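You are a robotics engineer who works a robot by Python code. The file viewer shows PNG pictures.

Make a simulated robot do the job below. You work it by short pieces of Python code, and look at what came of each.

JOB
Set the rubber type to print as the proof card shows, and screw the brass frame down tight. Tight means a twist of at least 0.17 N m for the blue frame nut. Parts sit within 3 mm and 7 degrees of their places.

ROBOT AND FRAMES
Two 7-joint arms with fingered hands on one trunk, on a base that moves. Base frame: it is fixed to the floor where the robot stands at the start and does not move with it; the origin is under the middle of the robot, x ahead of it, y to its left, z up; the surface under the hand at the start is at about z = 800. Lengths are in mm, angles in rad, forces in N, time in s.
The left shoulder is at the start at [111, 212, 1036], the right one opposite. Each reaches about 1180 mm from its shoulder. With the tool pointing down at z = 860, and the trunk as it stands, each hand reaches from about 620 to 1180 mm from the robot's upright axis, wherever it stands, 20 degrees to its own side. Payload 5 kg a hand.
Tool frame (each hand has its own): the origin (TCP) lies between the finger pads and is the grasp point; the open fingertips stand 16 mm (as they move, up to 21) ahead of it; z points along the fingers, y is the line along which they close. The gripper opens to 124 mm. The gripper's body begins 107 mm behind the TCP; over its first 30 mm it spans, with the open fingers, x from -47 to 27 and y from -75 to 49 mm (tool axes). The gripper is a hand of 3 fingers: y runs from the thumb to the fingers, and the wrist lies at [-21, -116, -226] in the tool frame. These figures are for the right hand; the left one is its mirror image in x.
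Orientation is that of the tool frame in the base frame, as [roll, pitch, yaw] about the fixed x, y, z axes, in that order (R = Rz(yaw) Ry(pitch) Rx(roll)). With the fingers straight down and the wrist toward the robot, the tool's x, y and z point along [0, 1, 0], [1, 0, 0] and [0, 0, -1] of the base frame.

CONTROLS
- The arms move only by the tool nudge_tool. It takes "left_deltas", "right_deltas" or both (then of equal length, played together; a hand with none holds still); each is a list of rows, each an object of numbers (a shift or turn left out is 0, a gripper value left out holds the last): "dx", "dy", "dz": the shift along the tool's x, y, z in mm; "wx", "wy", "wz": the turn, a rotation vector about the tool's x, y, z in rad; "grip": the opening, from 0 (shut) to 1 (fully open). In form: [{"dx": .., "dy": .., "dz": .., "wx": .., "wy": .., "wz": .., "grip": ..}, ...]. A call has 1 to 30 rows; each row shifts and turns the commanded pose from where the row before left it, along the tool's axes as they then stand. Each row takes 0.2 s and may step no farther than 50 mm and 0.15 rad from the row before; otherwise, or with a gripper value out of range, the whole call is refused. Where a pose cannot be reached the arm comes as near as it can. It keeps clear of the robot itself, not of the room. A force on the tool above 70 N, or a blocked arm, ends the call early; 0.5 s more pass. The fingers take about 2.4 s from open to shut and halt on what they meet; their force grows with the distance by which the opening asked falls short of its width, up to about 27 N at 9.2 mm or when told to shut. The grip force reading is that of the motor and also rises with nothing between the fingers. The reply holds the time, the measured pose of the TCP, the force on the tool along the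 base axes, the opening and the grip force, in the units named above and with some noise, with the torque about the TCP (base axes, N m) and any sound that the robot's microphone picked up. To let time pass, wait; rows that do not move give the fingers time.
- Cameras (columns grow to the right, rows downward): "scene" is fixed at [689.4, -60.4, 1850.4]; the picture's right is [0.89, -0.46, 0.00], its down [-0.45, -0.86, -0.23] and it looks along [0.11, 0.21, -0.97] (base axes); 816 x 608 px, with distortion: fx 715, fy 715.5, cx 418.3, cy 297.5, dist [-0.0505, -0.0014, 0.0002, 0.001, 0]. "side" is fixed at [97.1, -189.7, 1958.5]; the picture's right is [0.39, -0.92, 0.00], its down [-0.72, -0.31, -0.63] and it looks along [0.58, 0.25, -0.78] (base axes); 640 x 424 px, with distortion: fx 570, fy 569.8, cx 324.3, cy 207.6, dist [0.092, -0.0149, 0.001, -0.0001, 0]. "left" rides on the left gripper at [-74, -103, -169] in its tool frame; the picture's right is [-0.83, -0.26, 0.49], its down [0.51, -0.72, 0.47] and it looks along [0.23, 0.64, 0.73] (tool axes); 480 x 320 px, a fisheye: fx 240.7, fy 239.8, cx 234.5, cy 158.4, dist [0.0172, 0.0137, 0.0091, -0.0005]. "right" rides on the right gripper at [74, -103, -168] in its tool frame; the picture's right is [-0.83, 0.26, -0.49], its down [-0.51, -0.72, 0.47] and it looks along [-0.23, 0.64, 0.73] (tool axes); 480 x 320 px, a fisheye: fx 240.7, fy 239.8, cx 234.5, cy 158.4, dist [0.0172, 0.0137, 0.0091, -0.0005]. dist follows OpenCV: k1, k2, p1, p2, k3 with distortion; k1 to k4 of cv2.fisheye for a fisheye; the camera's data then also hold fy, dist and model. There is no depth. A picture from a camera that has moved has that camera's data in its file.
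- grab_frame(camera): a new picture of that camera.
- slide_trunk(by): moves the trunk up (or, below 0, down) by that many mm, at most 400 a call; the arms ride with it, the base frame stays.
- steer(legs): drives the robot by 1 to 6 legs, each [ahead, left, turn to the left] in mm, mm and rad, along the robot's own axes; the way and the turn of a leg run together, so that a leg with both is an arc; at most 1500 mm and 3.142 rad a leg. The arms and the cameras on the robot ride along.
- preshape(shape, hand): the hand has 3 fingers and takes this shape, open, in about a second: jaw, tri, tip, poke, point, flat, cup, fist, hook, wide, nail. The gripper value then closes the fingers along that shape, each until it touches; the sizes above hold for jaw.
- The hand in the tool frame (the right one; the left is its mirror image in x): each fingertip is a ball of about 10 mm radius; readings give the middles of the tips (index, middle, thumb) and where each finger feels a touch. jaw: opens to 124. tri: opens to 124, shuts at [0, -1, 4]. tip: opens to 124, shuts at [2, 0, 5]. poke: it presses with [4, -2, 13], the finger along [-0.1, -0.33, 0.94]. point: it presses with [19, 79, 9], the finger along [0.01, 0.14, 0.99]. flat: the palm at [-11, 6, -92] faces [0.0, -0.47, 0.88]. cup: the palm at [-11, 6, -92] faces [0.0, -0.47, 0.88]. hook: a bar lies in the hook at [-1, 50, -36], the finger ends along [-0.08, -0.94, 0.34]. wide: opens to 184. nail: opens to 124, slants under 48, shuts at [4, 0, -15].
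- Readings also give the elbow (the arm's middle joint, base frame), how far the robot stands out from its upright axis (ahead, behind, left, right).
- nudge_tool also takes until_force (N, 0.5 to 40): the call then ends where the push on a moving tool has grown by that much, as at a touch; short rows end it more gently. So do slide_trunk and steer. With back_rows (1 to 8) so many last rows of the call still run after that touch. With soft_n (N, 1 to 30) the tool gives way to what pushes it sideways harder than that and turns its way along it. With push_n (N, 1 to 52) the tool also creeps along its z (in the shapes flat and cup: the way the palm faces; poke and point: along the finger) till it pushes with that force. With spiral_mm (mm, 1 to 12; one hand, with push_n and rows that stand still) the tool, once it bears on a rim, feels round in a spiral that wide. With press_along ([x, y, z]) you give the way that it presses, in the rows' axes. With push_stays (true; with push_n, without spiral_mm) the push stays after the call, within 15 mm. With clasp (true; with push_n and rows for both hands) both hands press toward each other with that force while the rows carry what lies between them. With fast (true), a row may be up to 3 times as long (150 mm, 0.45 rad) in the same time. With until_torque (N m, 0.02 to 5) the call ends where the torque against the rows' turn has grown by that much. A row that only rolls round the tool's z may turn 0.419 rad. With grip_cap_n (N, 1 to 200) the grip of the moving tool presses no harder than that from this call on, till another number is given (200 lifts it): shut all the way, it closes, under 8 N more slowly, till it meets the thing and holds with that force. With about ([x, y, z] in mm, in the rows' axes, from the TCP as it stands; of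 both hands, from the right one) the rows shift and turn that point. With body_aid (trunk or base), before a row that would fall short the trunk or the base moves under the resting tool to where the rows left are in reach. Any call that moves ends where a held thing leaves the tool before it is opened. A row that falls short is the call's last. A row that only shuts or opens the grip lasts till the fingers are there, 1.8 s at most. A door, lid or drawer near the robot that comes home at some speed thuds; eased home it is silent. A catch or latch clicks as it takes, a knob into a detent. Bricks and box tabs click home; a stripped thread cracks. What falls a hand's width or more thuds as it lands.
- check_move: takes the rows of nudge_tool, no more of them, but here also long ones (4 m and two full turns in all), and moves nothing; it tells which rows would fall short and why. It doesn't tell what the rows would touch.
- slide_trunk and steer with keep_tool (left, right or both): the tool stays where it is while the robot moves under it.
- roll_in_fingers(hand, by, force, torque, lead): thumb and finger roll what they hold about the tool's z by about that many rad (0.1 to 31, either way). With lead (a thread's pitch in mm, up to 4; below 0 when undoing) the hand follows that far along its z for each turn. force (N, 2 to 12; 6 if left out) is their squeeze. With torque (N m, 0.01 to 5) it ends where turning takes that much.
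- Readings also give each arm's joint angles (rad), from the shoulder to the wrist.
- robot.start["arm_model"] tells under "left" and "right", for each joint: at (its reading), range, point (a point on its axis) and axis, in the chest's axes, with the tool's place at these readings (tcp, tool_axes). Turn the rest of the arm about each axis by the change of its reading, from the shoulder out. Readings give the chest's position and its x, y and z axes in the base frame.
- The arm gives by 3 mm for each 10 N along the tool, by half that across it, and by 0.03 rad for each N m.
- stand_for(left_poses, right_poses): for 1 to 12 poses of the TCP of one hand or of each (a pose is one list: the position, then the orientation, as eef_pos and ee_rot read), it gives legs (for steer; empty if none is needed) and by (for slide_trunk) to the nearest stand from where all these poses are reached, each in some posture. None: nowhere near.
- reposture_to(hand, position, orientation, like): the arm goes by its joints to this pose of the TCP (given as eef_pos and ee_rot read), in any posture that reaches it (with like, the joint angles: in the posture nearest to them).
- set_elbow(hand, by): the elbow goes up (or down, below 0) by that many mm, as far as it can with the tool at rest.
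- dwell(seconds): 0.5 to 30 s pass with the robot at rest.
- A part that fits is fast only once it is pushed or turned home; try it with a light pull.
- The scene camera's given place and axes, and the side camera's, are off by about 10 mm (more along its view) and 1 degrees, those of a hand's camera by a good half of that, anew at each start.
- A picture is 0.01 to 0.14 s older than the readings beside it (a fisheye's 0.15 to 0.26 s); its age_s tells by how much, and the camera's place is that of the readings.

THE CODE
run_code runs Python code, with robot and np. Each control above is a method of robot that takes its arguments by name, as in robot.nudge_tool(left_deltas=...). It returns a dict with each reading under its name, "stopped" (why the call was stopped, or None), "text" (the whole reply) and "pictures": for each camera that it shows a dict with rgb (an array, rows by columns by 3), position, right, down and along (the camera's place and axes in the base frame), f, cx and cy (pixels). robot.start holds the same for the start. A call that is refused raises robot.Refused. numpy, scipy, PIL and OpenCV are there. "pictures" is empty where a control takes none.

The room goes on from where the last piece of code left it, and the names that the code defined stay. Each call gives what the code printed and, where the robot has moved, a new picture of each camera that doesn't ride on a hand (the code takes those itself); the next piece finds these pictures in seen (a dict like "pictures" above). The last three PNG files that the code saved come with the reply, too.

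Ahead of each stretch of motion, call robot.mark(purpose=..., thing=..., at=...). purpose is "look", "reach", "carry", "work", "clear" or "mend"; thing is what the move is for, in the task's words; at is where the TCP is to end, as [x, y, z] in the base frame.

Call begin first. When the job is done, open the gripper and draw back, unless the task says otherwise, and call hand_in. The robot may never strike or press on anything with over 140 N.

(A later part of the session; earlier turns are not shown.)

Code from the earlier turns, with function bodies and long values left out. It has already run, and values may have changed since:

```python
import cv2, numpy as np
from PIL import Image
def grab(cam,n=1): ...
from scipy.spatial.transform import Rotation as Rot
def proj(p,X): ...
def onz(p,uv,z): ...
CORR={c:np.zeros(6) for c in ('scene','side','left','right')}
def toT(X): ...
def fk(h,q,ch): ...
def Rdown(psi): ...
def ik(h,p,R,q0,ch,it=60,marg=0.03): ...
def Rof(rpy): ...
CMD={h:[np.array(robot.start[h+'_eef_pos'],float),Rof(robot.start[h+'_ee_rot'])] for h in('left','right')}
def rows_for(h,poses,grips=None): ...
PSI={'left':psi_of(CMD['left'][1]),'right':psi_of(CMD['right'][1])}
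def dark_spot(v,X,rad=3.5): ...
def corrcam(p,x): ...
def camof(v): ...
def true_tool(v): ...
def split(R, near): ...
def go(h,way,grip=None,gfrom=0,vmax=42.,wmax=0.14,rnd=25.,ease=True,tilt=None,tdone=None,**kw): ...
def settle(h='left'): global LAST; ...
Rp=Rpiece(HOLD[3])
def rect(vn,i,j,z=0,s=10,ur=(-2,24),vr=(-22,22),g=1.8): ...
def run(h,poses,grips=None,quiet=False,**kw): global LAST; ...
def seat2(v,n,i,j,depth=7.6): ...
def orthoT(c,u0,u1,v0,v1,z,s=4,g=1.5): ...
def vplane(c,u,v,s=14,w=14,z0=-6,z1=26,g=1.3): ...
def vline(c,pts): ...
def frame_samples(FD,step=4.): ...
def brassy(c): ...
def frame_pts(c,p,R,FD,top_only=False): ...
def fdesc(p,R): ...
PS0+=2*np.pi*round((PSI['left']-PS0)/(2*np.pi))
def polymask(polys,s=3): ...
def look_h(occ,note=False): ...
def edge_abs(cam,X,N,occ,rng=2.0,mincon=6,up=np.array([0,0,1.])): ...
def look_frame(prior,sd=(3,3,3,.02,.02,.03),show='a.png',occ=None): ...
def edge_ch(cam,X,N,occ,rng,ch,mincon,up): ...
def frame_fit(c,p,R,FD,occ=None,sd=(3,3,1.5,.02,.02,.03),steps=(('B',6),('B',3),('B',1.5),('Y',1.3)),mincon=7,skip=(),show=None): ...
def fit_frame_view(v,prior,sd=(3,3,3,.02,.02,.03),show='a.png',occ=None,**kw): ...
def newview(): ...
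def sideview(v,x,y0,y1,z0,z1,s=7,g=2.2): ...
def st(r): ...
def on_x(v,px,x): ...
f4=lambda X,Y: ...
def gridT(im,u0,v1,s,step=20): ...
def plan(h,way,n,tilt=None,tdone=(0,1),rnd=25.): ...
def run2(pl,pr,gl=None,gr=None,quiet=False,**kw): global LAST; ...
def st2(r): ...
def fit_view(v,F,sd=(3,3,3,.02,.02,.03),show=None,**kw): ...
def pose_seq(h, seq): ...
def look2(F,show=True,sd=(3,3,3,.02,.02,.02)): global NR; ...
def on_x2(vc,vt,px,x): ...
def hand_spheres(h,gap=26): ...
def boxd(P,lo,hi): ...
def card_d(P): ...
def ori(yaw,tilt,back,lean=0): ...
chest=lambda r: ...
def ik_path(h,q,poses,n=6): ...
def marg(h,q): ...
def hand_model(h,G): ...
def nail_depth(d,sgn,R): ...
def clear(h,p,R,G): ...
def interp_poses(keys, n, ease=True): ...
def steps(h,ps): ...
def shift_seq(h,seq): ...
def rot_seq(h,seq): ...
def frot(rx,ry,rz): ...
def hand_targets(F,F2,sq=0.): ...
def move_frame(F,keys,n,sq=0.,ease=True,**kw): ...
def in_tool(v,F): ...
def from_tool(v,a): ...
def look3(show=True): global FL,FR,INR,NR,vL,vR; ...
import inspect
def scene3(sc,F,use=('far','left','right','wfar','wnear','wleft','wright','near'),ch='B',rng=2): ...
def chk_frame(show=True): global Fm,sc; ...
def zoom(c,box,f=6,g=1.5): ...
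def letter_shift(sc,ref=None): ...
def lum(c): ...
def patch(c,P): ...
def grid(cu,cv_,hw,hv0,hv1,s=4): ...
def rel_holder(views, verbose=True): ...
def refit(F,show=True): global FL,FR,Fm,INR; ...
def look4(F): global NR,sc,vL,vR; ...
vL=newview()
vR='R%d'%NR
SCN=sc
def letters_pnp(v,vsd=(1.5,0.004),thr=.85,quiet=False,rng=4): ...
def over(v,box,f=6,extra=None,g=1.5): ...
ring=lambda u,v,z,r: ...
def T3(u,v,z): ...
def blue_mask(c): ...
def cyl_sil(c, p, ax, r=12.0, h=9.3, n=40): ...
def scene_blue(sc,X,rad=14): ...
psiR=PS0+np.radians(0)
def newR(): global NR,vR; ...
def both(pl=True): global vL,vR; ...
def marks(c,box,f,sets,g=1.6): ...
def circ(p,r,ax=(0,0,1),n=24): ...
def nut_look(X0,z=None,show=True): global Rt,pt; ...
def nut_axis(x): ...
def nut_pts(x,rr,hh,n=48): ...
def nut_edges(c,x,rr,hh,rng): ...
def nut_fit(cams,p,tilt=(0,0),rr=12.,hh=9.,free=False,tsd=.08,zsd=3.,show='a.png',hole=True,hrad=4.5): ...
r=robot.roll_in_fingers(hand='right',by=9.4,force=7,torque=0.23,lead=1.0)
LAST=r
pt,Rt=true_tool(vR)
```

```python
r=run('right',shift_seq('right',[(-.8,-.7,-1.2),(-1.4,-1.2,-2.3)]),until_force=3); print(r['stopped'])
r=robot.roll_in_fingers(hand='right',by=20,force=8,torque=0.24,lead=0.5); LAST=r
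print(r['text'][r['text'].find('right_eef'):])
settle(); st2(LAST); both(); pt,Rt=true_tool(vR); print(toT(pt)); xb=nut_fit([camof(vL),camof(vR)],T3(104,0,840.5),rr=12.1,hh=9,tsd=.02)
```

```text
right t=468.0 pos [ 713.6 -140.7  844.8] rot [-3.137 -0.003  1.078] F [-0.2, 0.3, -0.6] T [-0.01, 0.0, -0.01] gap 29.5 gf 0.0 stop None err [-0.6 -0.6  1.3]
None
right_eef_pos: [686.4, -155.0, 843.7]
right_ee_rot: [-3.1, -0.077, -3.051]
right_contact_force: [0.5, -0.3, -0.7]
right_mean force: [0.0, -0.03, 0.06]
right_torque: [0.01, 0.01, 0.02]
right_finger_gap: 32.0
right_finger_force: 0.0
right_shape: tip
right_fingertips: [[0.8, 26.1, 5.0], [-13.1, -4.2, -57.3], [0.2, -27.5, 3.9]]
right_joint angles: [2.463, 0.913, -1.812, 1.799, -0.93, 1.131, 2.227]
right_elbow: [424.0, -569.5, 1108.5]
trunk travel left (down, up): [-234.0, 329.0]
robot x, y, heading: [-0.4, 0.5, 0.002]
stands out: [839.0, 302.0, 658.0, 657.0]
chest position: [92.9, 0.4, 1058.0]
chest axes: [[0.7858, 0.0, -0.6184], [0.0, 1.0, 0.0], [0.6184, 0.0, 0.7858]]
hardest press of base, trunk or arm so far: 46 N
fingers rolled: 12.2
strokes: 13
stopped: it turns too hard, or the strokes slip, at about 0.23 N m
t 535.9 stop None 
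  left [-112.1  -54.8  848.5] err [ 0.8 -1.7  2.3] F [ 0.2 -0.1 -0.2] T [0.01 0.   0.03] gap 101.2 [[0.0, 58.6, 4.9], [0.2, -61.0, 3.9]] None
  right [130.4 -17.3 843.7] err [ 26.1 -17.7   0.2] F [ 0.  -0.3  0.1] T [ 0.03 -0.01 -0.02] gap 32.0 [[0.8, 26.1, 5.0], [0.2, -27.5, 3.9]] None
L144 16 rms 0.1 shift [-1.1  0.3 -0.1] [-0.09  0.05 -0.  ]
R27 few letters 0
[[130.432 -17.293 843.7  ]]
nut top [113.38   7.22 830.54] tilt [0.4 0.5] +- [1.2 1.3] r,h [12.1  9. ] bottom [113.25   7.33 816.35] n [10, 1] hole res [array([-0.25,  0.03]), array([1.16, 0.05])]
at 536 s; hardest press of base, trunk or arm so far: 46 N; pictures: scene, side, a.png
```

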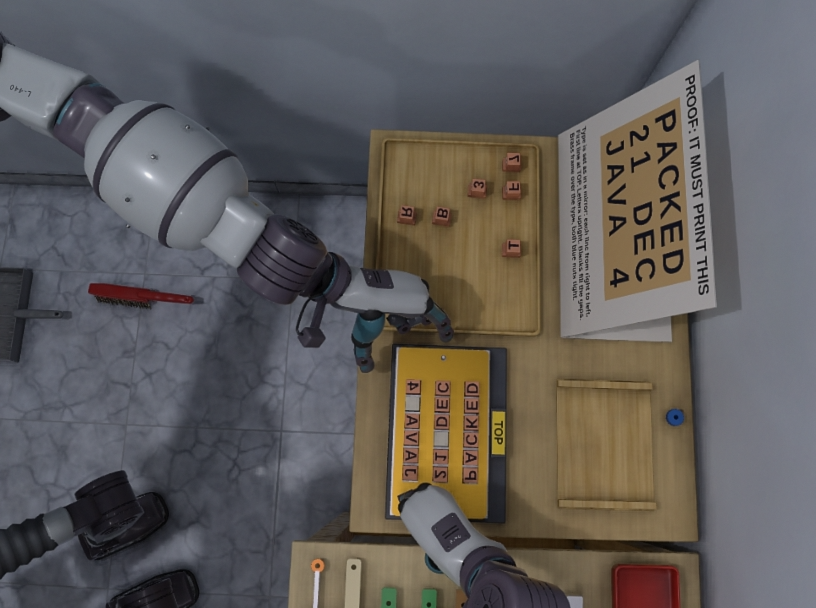

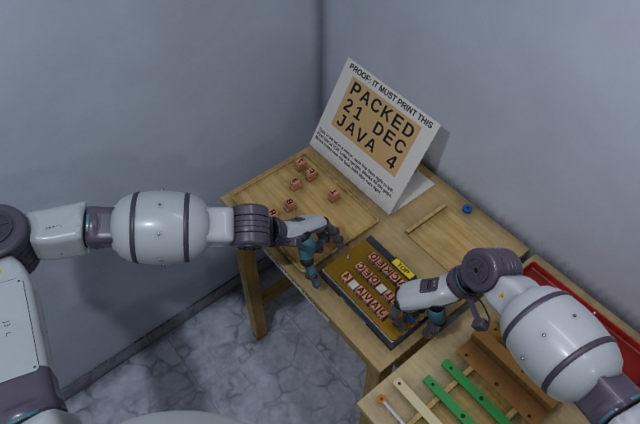

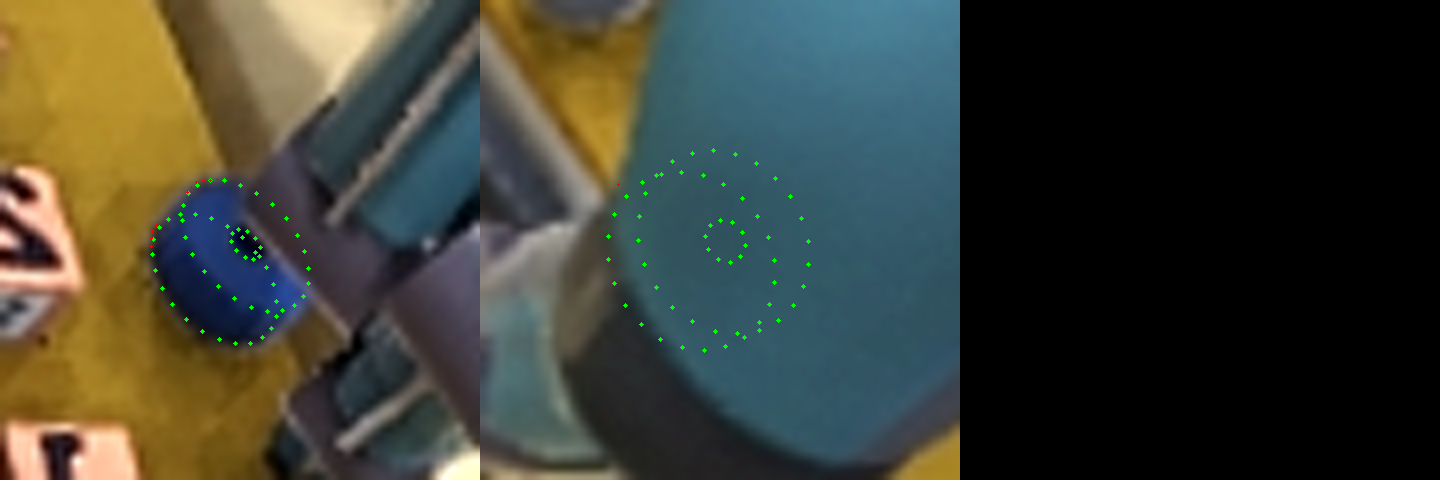

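```python
print(r['text'][-700:]); print({k:v for k,v in r.items() if k not in('text','pictures') and not k.startswith('left')})
CMD['right']=[np.array(LAST['right_eef_pos'],float),Rof(LAST['right_ee_rot'])]; PSI['right']=split(CMD['right'][1],psiR+2)[0]; print(np.degrees(PSI['right']-PS0),split(CMD['right'][1],psiR+2))
sc=corrcam(grab('scene',8),CORR['scene']); letter_shift(sc,SCN)
Image.fromarray(zoom(camof(vR),(0,0,480,320),3,1.4)).save('a.png'); Image.fromarray(zoom(camof(vL),(220,60,480,280),5,1.5)).save('b.png')
c=camof(vL); uv=dark_spot(vL,T3(104,0,840.3),3.5); 
for z in(839,840,841,842): print(z,(proj(c,T3(104,0,z))[0]-uv).round(2))
```

```text
an force: [0.0, -0.03, 0.06]
right_torque: [0.01, 0.01, 0.02]
right_finger_gap: 32.0
right_finger_force: 0.0
right_shape: tip
right_fingertips: [[0.8, 26.1, 5.0], [-13.1, -4.2, -57.3], [0.2, -27.5, 3.9]]
right_joint angles: [2.463, 0.913, -1.812, 1.799, -0.93, 1.131, 2.227]
right_elbow: [424.0, -569.5, 1108.5]
trunk travel left (down, up): [-234.0, 329.0]
robot x, y, heading: [-0.4, 0.5, 0.002]
stands out: [839.0, 302.0, 658.0, 657.0]
chest position: [92.9, 0.4, 1058.0]
chest axes: [[0.7858, 0.0, -0.6184], [0.0, 1.0, 0.0], [0.6184, 0.0, 0.7858]]
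hardest press of base, trunk or arm so far: 46 N
fingers rolled: 12.2
strokes: 13
stopped: it turns too hard, or the strokes slip, at about 0.23 N m
{'stopped': 'it turns too hard, or the strokes slip, at about 0.23 N m', 't': 535.4, 'right_eef_pos': [686.4, -155.0, 843.7], 'right_ee_rot': [-3.1, -0.077, -3.051], 'right_contact_force': [0.5, -0.3, -0.7], 'right_mean force': [0.0, -0.03, 0.06], 'right_torque': [0.01, 0.01, 0.02], 'right_finger_gap': 32.0, 'right_finger_force': 0.0, 'right_shape': 'tip', 'right_fingertips': [[0.8, 26.1, 5.0], [-13.1, -4.2, -57.3], [0.2, -27.5, 3.9]], 'right_joint angles': [2.463, 0.913, -1.812, 1.799, -0.93, 1.131, 2.227], 'right_elbow': [424.0, -569.5, 1108.5], 'trunk travel left (down, up)': [-234.0, 329.0], 'robot x, y, heading': [-0.4, 0.5, 0.002], 'stands out': [839.0, 302.0, 658.0, 657.0], 'chest position': [92.9, 0.4, 1058.0], 'chest axes': [[0.7858, 0.0, -0.6184], [0.0, 1.0, 0.0], [0.6184, 0.0, 0.7858]], 'hardest press of base, trunk or arm so far': '46 N', 'fingers rolled': 12.2, 'strokes': 13}
122.94943050046786 (np.float64(1.6629913198623794), array([0.042, 0.077, 0.   ]))
du
 [[-0.   0.  -0.  -0.   0.   0.1]
 [-0.  -0.   0.   0.1  0.   0.1]
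 [-0.   0.2 -0.   0.   0.  -0.7]] 
dv
 [[-0.  -0.   0.   0.   0.  -0. ]
 [ 0.   0.  -0.  -0.   0.  -0. ]
 [ 0.  -0.   0.   0.   0.  -0.1]]
839 [-0.6   0.47]
840 [-0.15 -0.03]
841 [ 0.3  -0.53]
842 [ 0.75 -1.03]
at 536 s; hardest press of base, trunk or arm so far: 46 N; pictures: a.png, b.png
```

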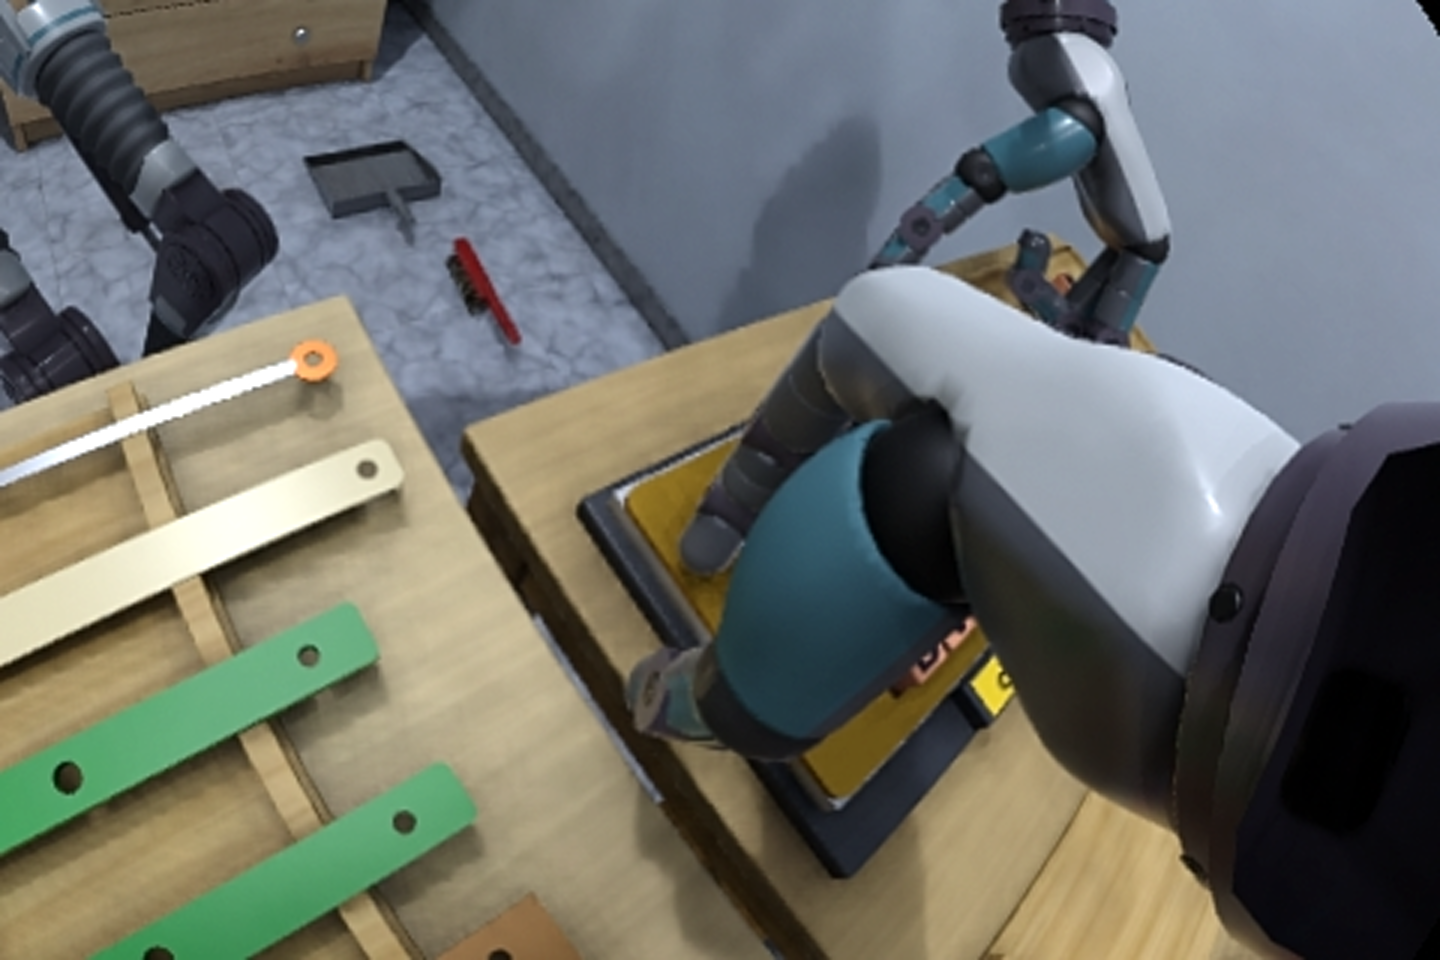

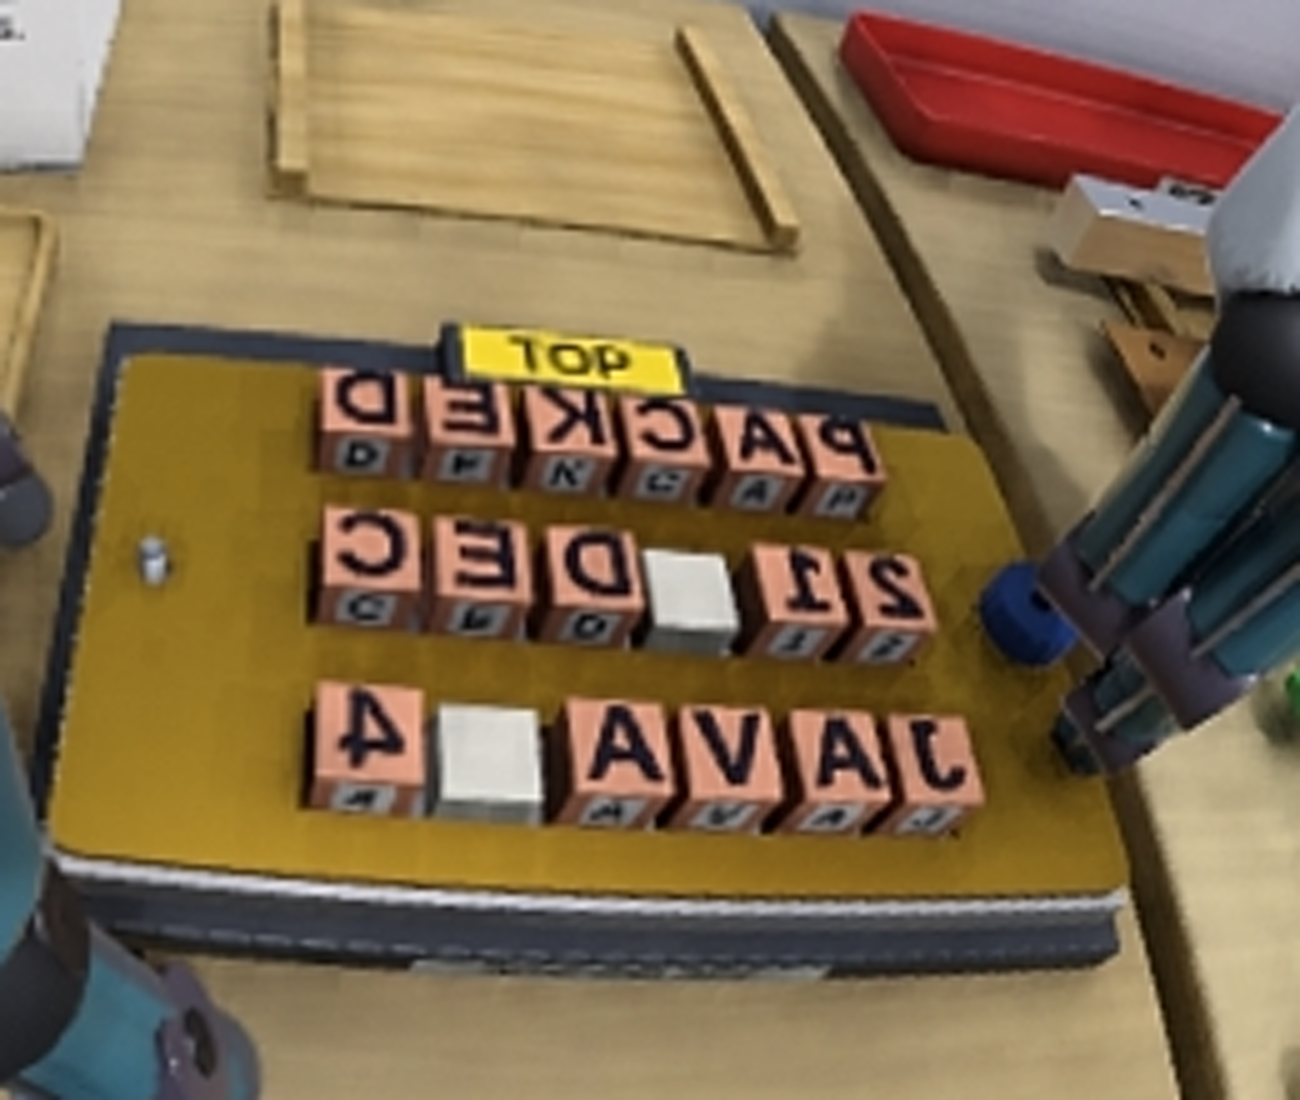

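```python
psi2=PS0+np.radians(40); Q=Rdown(psi2); NS=T3(104,0,840.1); p=CMD['right'][0]
tgt=NS-Q@np.array([1.5,-.6,0]); tgt[2]=848
way=[(p+[0,0,20],PSI['right']-.1),(np.r_[tgt[:2],868],psi2+.1),(tgt,psi2)]
robot.mark(purpose='mend',thing='blue frame nut',at=[float(tgt[0]),float(tgt[1]),843.5])
r=go('right',way,grip=0.25,vmax=14,wmax=.14,rnd=8,tdone=(.1,.7)); print(r['stopped'],'leant' in r['text']); settle(); st2(LAST); both()
def nut_rel(NS,h='right'):
    global pt,Rt
    v=vR if h=='right' else vL; pt,Rt=true_tool(v); c=camof(v); uv=dark_spot(v,NS,4.5); X=onz(c,uv,NS[2]).reshape(3); d=Rt.T@(X-pt)
    print('nut by hand cam',toT(X).round(1),'tool',toT(pt).round(1),'nut in tool',d.round(1)); return X,d
X,d=nut_rel(NS); xb=nut_fit([camof(vL),camof(vR)],NS,rr=12.1,hh=9,tsd=.01,zsd=.3)
```

```text
right t=538.3 pos [ 686.8 -156.4  844.9] rot [-3.104 -0.074 -3.054] F [0.8, -1.0, 0.1] T [0.0, 0.0, 0.01] gap 32.0 gf 0.1 stop stopped in row 1 (right hand): the arm was blocked (forearm on something outside); the commanded pose is now the measured one err [0. 0. 0.]
stopped in row 1 (right hand): the arm was blocked (forearm on something outside); the commanded pose is now the measured one True
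t 538.8 stop None 
  left [-112.9  -54.4  848.3] err [-0.  -1.4  2.1] F [0.1 0.1 0.3] T [-0.   -0.01  0.01] gap 101.2 [[0.0, 58.6, 4.9], [0.2, -61.0, 3.9]] None
  right [131.6 -16.6 844.7] err [ 0.1 -0.3 -0.2] F [ 0.3 -0.3  0.2] T [ 0.04 -0.03  0.02] gap 32.0 [[0.8, 26.1, 5.0], [0.2, -27.5, 3.9]] None
L145 16 rms 0.11 shift [-0.5 -0.4 -0.3] [-0.08  0.03 -0.01]
R28 few letters 0
nut by hand cam [[113.9   5.  840.1]] tool [[131.6 -16.6 844.7]] nut in tool [-28.    3.4   2.4]
nut top [113.38   6.75 831.47] tilt [-0.1  0. ] +- [0.6 0.6] r,h [12.1  9. ] bottom [113.37   6.73 817.27] n [8, 2] hole res [array([0.03, 0.21]), array([ 4.54, -0.02])]
at 539 s; hardest press of base, trunk or arm so far: 46 N; pictures: scene, side, a.png
```

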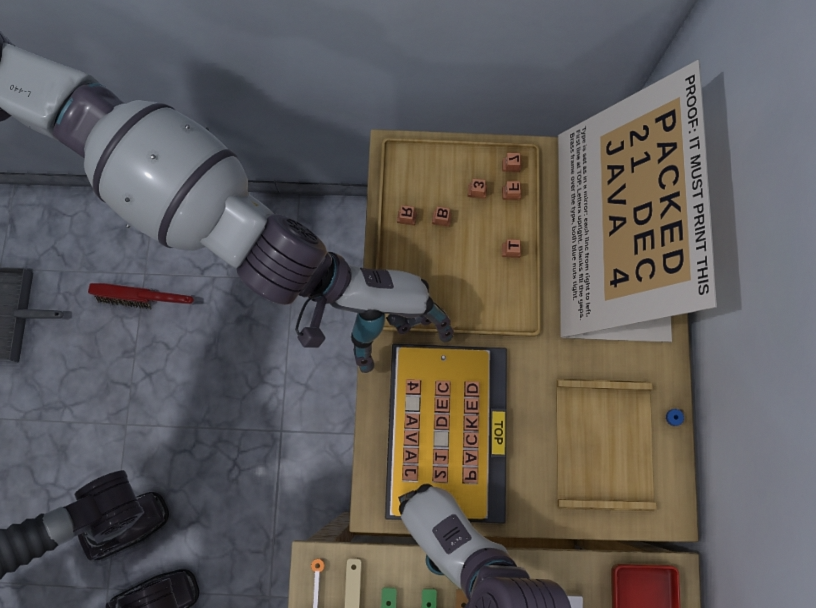

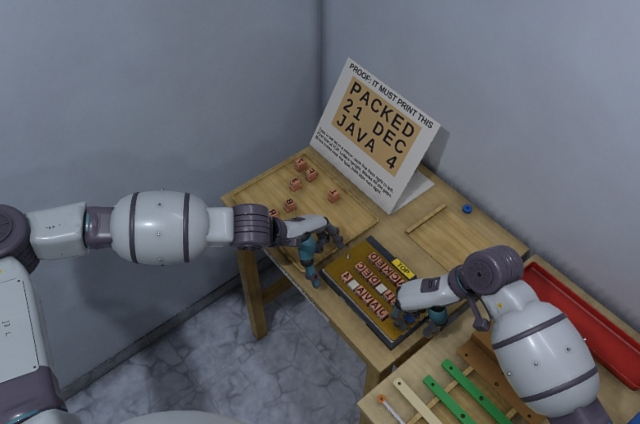

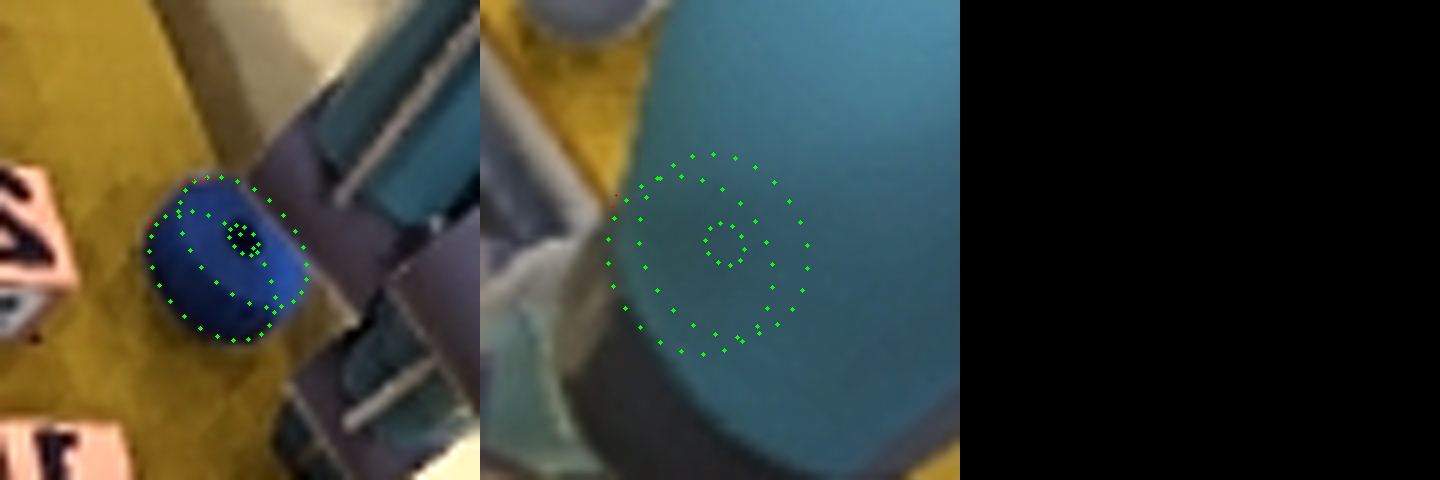

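```python
print(r['text'][r['text'].find('right_eef'):]); print(LAST['right_elbow'],LAST['right_joint angles'])
sd_=grab('side',6); Image.fromarray(zoom(sd_,(380,220,640,424),5,1.3)).save('a.png')
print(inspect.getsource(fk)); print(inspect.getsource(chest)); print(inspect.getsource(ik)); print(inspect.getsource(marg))
print({k:(v['range'],v['at']) for k,v in enumerate(robot.start['arm_model']['right']['joints'])} if 'joints' in robot.start['arm_model']['right'] else robot.start['arm_model']['right'])
```

```text
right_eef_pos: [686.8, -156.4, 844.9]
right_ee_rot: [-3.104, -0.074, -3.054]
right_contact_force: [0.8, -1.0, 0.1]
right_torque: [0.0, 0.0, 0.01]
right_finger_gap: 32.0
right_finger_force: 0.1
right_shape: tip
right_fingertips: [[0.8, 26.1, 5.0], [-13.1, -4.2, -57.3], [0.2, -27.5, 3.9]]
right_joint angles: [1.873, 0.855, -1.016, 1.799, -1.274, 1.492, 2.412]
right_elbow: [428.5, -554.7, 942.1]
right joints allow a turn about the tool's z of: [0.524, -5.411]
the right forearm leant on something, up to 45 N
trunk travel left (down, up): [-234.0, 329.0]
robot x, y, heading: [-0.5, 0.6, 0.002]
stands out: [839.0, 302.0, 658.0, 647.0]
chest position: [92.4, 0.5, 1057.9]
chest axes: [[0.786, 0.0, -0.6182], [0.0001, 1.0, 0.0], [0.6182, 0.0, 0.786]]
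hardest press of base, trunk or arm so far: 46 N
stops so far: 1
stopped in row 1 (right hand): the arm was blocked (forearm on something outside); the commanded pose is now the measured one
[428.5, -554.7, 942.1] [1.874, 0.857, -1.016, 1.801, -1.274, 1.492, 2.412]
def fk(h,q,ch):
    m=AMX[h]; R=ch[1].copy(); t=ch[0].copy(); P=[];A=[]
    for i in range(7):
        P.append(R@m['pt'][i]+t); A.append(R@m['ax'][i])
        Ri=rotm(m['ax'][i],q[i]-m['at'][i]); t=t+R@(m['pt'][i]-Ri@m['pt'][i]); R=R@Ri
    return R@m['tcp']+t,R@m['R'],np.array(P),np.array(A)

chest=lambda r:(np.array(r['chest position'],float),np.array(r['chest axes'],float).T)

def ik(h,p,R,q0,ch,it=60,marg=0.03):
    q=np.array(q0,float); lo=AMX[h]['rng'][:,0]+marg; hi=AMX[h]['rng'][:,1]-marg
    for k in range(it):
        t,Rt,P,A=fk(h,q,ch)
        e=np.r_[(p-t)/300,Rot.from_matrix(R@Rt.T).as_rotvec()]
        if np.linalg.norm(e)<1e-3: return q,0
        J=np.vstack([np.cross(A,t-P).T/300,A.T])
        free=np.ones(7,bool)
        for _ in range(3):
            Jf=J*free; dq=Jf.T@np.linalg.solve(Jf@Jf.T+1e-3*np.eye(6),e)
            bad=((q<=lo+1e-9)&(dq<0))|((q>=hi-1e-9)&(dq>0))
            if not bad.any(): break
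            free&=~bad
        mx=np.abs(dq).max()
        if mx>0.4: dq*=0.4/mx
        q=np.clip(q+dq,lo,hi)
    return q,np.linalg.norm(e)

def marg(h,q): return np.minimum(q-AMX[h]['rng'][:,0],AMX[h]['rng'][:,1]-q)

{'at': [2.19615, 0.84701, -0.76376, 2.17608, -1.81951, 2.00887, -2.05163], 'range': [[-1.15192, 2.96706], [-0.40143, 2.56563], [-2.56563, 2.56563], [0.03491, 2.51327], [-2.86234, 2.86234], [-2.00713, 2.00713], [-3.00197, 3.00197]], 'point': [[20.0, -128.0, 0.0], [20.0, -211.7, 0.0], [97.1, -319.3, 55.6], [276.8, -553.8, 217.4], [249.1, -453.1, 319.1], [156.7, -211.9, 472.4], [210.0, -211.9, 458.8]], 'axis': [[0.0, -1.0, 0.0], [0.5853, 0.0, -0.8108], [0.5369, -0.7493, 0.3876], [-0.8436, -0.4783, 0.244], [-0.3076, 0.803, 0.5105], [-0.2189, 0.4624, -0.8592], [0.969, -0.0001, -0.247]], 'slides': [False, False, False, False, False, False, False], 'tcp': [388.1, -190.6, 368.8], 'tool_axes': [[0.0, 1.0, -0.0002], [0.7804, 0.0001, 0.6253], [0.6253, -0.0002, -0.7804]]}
at 539 s; hardest press of base, trunk or arm so far: 46 N; pictures: a.png
```

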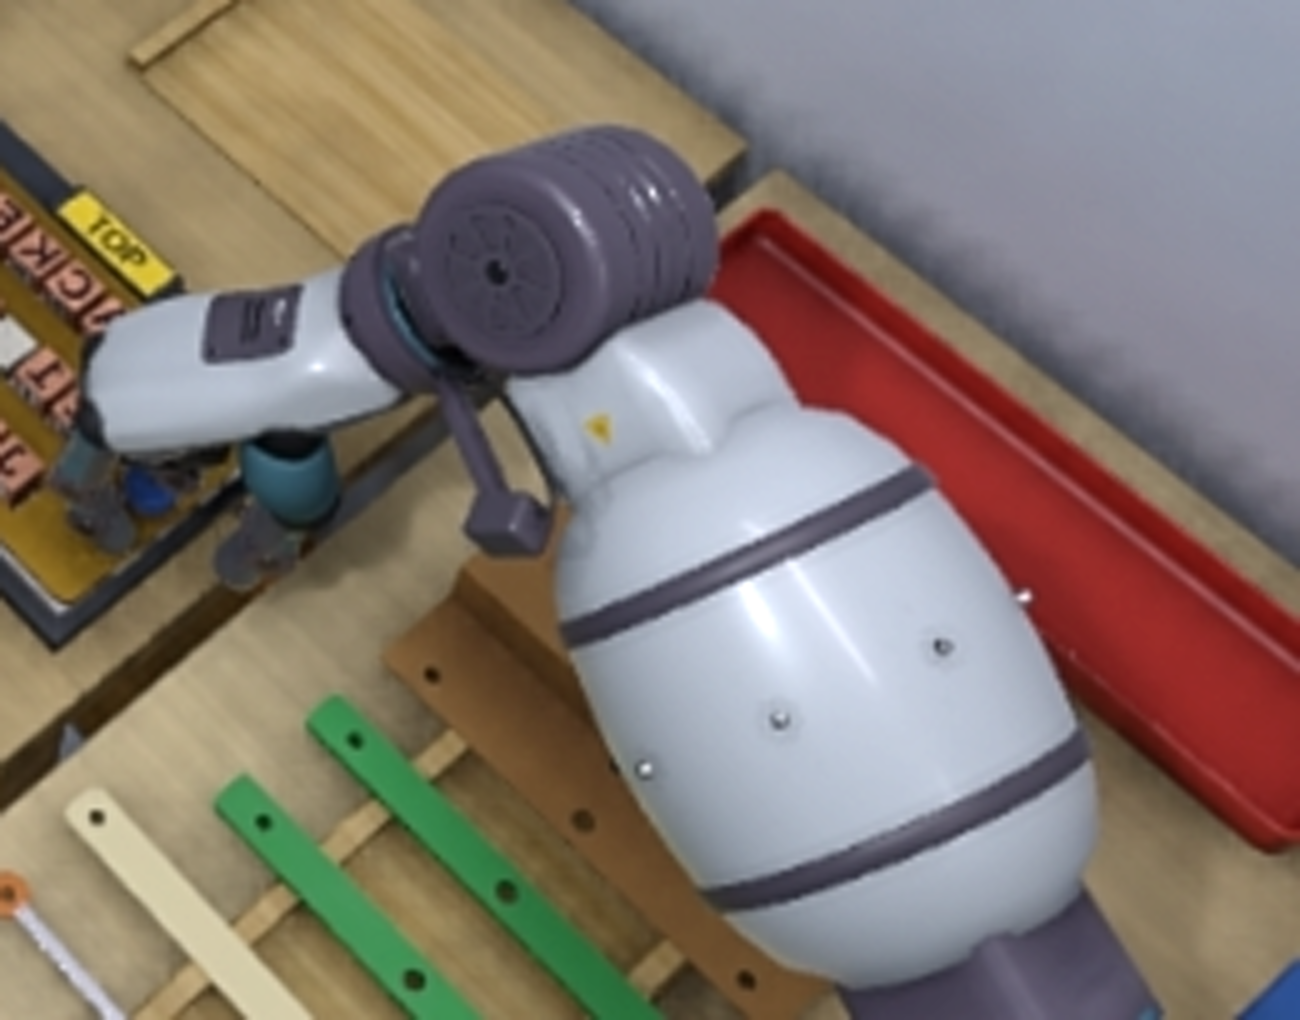

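```python
robot.mark(purpose='mend',thing='blue frame nut',at=[float(x) for x in LAST['right_eef_pos']])
r=robot.set_elbow(hand='right',by=190); LAST=r; print(r['text'][r['text'].find('right_eef'):])
CMD['right']=[np.array(LAST['right_eef_pos'],float),Rof(LAST['right_ee_rot'])]; PSI['right']=split(CMD['right'][1],psiR-4.1)[0]; print(np.degrees(PSI['right']-PS0))
```

```text
right_eef_pos: [686.7, -156.4, 844.9]
right_ee_rot: [-3.104, -0.074, -3.052]
right_contact_force: [-0.7, -0.1, 0.8]
right_torque: [0.03, 0.03, 0.0]
right_finger_gap: 32.0
right_finger_force: 0.0
right_shape: tip
right_fingertips: [[0.8, 26.1, 5.0], [-13.1, -4.2, -57.3], [0.2, -27.5, 3.9]]
right_joint angles: [2.522, 0.906, -1.892, 1.799, -0.888, 1.098, 2.196]
right_elbow: [417.0, -566.9, 1125.3]
trunk travel left (down, up): [-234.0, 329.0]
robot x, y, heading: [-0.4, 0.5, 0.002]
stands out: [839.0, 301.0, 658.0, 657.0]
chest position: [91.8, 0.1, 1058.9]
chest axes: [[0.7866, 0.0, -0.6175], [0.0001, 1.0, 0.0001], [0.6175, -0.0001, 0.7866]]
hardest press of base, trunk or arm so far: 46 N
stops so far: 1
-237.11993248875874
at 541 s; hardest press of base, trunk or arm so far: 46 N; pictures: scene, side
```

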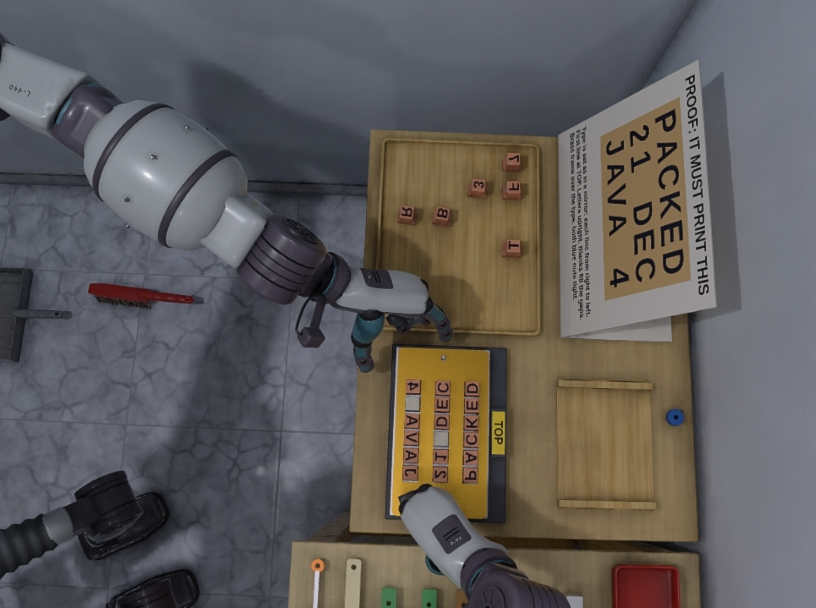

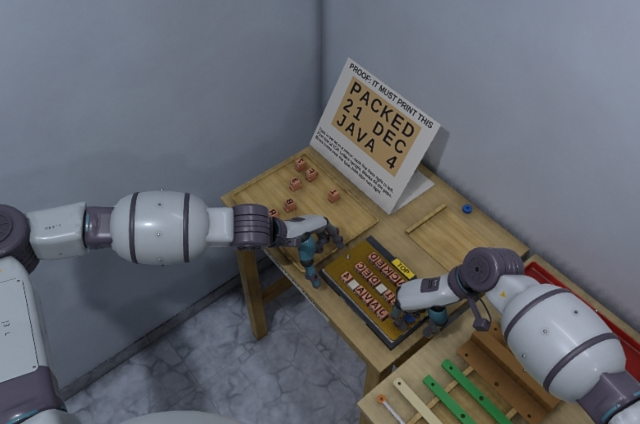

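```python
p,Q0=CMD['right']; a0,t0=split(Q0,PSI['right']); psi2=PS0+np.radians(5); Q=Rdown(psi2)
tgt=NS-Q@np.array([1.5,-.6,0])-Rp@[1,0,0]; tgt[2]=849; top=np.r_[tgt[:2],874]
ps=[]; a=a0
for k,(s,z,da) in enumerate([(0,851,.03),(.1,862,.08),(.4,871,.13),(.75,874,.135),(1,874,.135)]):
    a+=da; ps.append((np.r_[p[:2]+s*(top[:2]-p[:2]),z],Rdown(a)@Rot.from_rotvec(t0*max(0,1-k/4)).as_matrix()))
rest=psi2-a-(.14+.1+.05+.0); w=np.array([.6,.85]+[1]*8+[.85,.6]); 
for d_ in w/w.sum()*rest: a+=d_; ps.append((top,Rdown(a)))
for z,da in((870,.14),(862,.1),(854,.05),(849,0)): a+=da; ps.append((np.r_[tgt[:2],z],Rdown(a)))
print(len(ps),steps('right',ps),np.degrees(a-PS0))
ch=chest(LAST); qs,wst=ik_path('right',np.array(LAST['right_joint angles']),ps); print(wst)
for q in qs[::2]: print(q.round(2),marg('right',q).min().round(2),fk('right',q,ch)[2][3].round(0))
rows=rows_for('right',ps); rows=[{k:(0. if abs(v)<1e-6 else v) for k,v in rw.items()} for rw in rows]
print(robot.check_move(right_deltas=rows)['text'][:600])
```

```text
21 (np.float64(13.2), np.float64(0.314)) 5.000000000000064
0
[ 2.52  0.9  -1.88  1.79 -0.87  1.12  2.17] 0.45 [ 422. -565. 1127.]
[ 2.5   0.85 -1.83  1.71 -0.81  1.24  1.96] 0.47 [ 440. -548. 1127.]
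[ 2.46  0.77 -1.78  1.6  -0.77  1.4   1.7 ] 0.51 [ 468. -519. 1121.]
[ 2.43  0.66 -1.76  1.51 -0.78  1.67  1.35] 0.34 [ 500. -478. 1118.]
[ 2.43  0.55 -1.75  1.48 -0.92  1.95  0.87] 0.06 [ 527. -432. 1121.]
[ 2.58  0.47 -1.96  1.58 -1.08  1.98  0.29] 0.03 [ 528. -397. 1183.]
[ 2.63  0.49 -1.97  1.77 -1.39  1.95 -0.21] 0.06 [ 518. -406. 1201.]
[ 2.67  0.58 -1.98  1.98 -1.7   1.79 -0.7 ] 0.22 [ 493. -444. 1211.]
[ 2.7   0.68 -1.99  2.1  -1.89  1.59 -1.08] 0.27 [ 465. -487. 1209.]
[ 2.69  0.74 -2.01  2.14 -1.99  1.46 -1.28] 0.28 [ 450. -512. 1197.]
[ 2.68  0.76 -2.02  2.15 -2.02  1.42 -1.31] 0.29 [ 450. -516. 1190.]
every row is in reach
right fingertips at the last pose, as now bent (base frame): [[739.0, -150.0, 845.0], [706.0, -151.0, 907.0], [690.0, -130.0, 846.0]]
at 541 s; hardest press of base, trunk or arm so far: 46 N; pictures: scene, side
```

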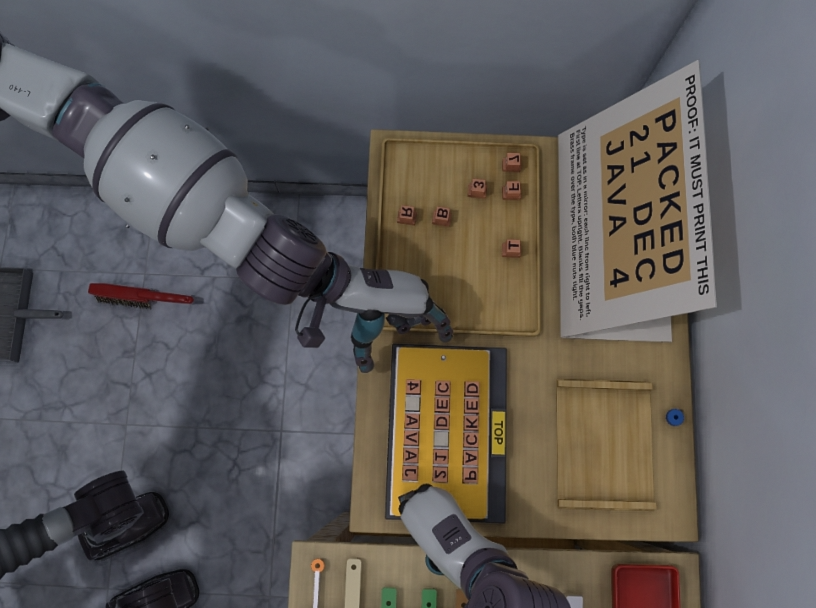

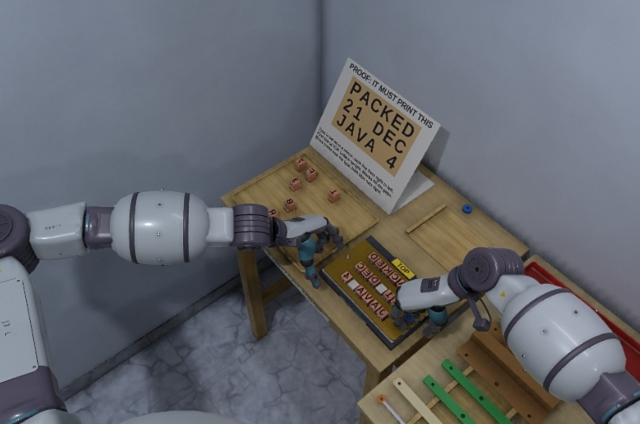

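```python
for k,z in zip(range(-4,0),(871,866,862,860)): ps[k]=(np.r_[tgt[:2],z],ps[k][1])
robot.mark(purpose='mend',thing='blue frame nut',at=[float(tgt[0]),float(tgt[1]),843.5])
r=run('right',ps,[0.25]*len(ps)); PSI['right']=psi2; print(r['stopped'],'leant' in r['text'],r['right_elbow'],r['right_joint angles'])
settle(); st2(LAST); both(); X,d=nut_rel(NS); xb=nut_fit([camof(vL),camof(vR)],NS,rr=12.1,hh=9,tsd=.01,zsd=.3)
print(np.degrees(Rot.from_matrix(CMD['right'][1].T@Rt).as_rotvec()).round(2))
```

```text
right t=545.6 pos [ 715.5 -141.1  861. ] rot [3.138 0.002 1.173] F [-0.2, 0.9, 0.0] T [0.0, 0.01, 0.0] gap 31.2 gf 0.1 stop None err [ 1.1 -0.8  1. ]
None False [447.7, -524.2, 1172.1] [2.623, 0.777, -1.932, 2.149, -2.028, 1.478, -1.34]
t 546.1 stop None 
  left [-112.9  -54.4  848.2] err [ 0.1 -1.4  2. ] F [ 0.   0.1 -0.1] T [-0.   -0.01  0.01] gap 101.2 [[0.0, 58.6, 4.9], [0.2, -61.0, 3.9]] None
  right [104.5   2.1 861.2] err [0.  1.3 1.2] F [-0.5 -0.2  0.4] T [-0.02 -0.03  0.02] gap 31.2 [[0.8, 26.1, 5.0], [-0.2, -25.9, 4.3]] None
L146 16 rms 0.11 shift [-0.5 -0.2 -0.3] [-0.11  0.15 -0.06]
R29 16 rms 0.14 shift [0.3 0.1 0.5] [-0.15  0.03 -0.08]
nut by hand cam [[104.7   0.6 840.1]] tool [[104.8   2.2 861.7]] nut in tool [ 0.2 -1.6 21.6]
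nut top [103.95  -0.27 840.48] tilt [-0.2 -0.1] +- [0.6 0.6] r,h [12.1  9. ] bottom [103.98  -0.32 826.28] n [18, 28] hole res [array([-0.21,  0.22]), array([-0.79,  0.23])]
[-0.06  0.04  0.21]
at 546 s; hardest press of base, trunk or arm so far: 46 N; pictures: scene, side, a.png
```

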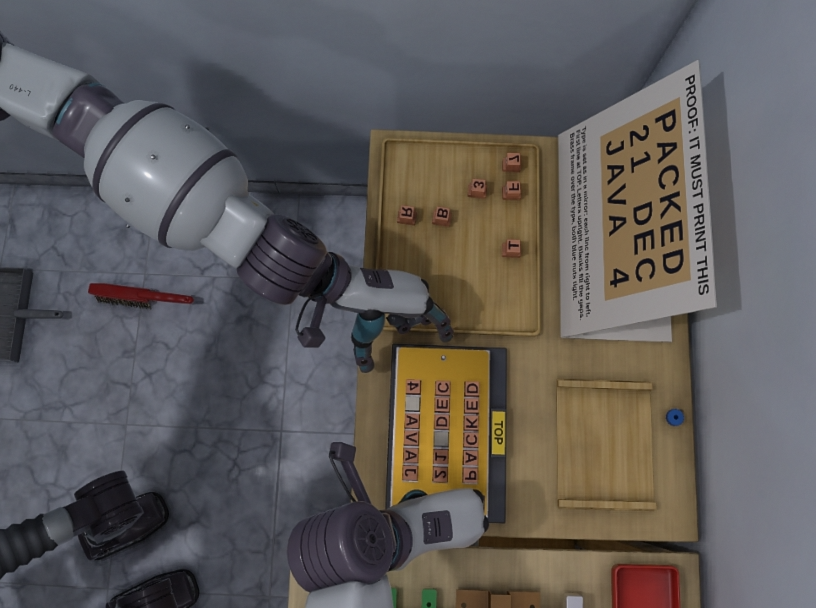

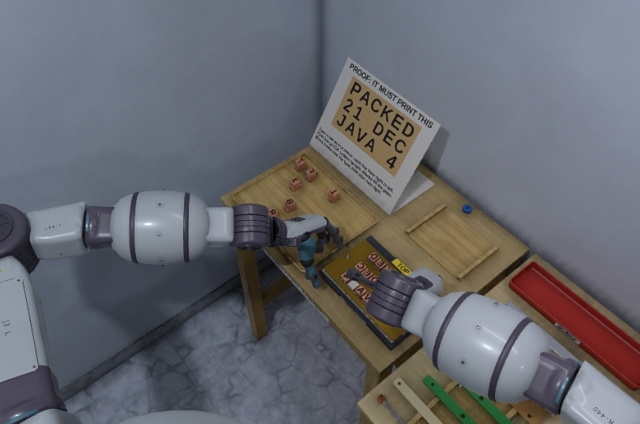

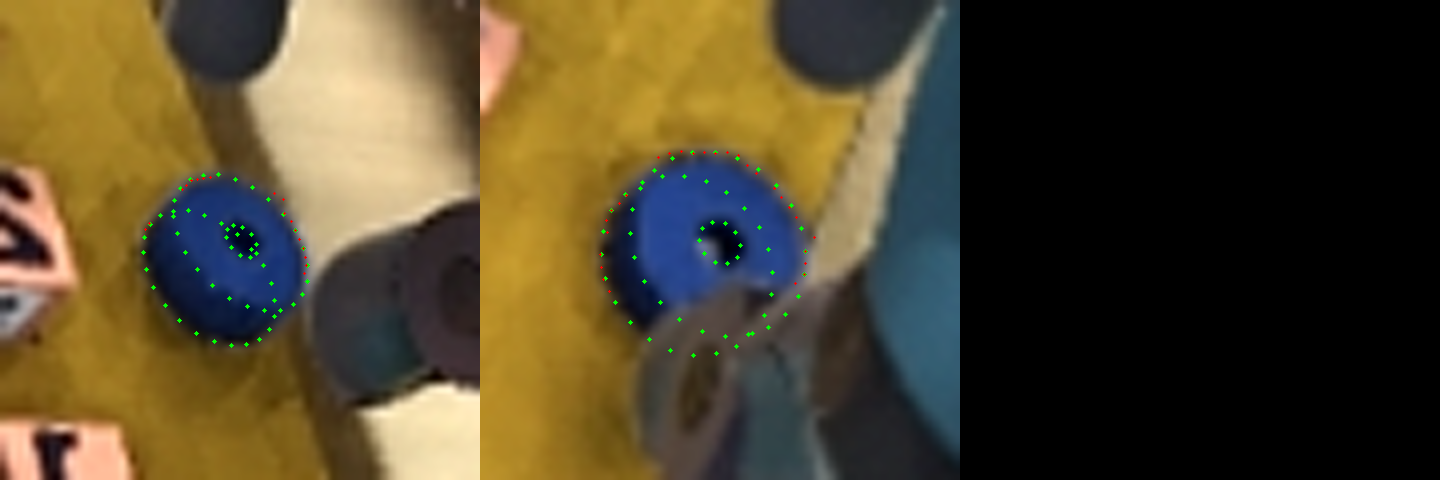

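```python
dz=843.4-pt[2]
r=run('right',shift_seq('right',[(.4,-1,dz*.25),(.6,-1.6,dz*.55),(.6,-1.6,dz*.8),(.6,-1.6,dz*.93),(.6,-1.6,dz)]),until_force=2.5); print(r['stopped'])
settle(); st2(LAST); both(); pt,Rt=true_tool(vR); print(toT(pt),Rt.T@(T3(104,-.2,840.2)-pt))
```

```text
right t=547.6 pos [ 713.7 -139.   843.2] rot [3.138 0.    1.173] F [0.2, -0.3, 1.5] T [0.01, 0.02, 0.0] gap 31.1 gf 0.0 stop None err [1.  1.1 1.5]
None
t 548.1 stop None 
  left [-112.8  -54.5  848.2] err [ 0.1 -1.4  2. ] F [ 0.1  0.2 -0.3] T [-0.03  0.01  0.01] gap 101.2 [[0.0, 58.6, 4.9], [0.2, -61.0, 3.9]] None
  right [103.5  -0.5 843.3] err [-1.5  0.4  1.6] F [-0.1  0.3  0.8] T [0.03 0.06 0.02] gap 30.6 [[0.4, 25.5, 4.3], [-0.2, -25.9, 4.3]] [[5.8, 27.4, 16.6], None, None]
L147 16 rms 0.11 shift [-0.5 -0.2 -0.2] [-0.09  0.17 -0.04]
R30 16 rms 0.17 shift [1.1 0.9 0.2] [-0.18  0.02 -0.09]
[[104.601   0.492 843.455]] [ 0.655 -0.648  3.253]
at 548 s; hardest press of base, trunk or arm so far: 46 N; pictures: scene, side
```

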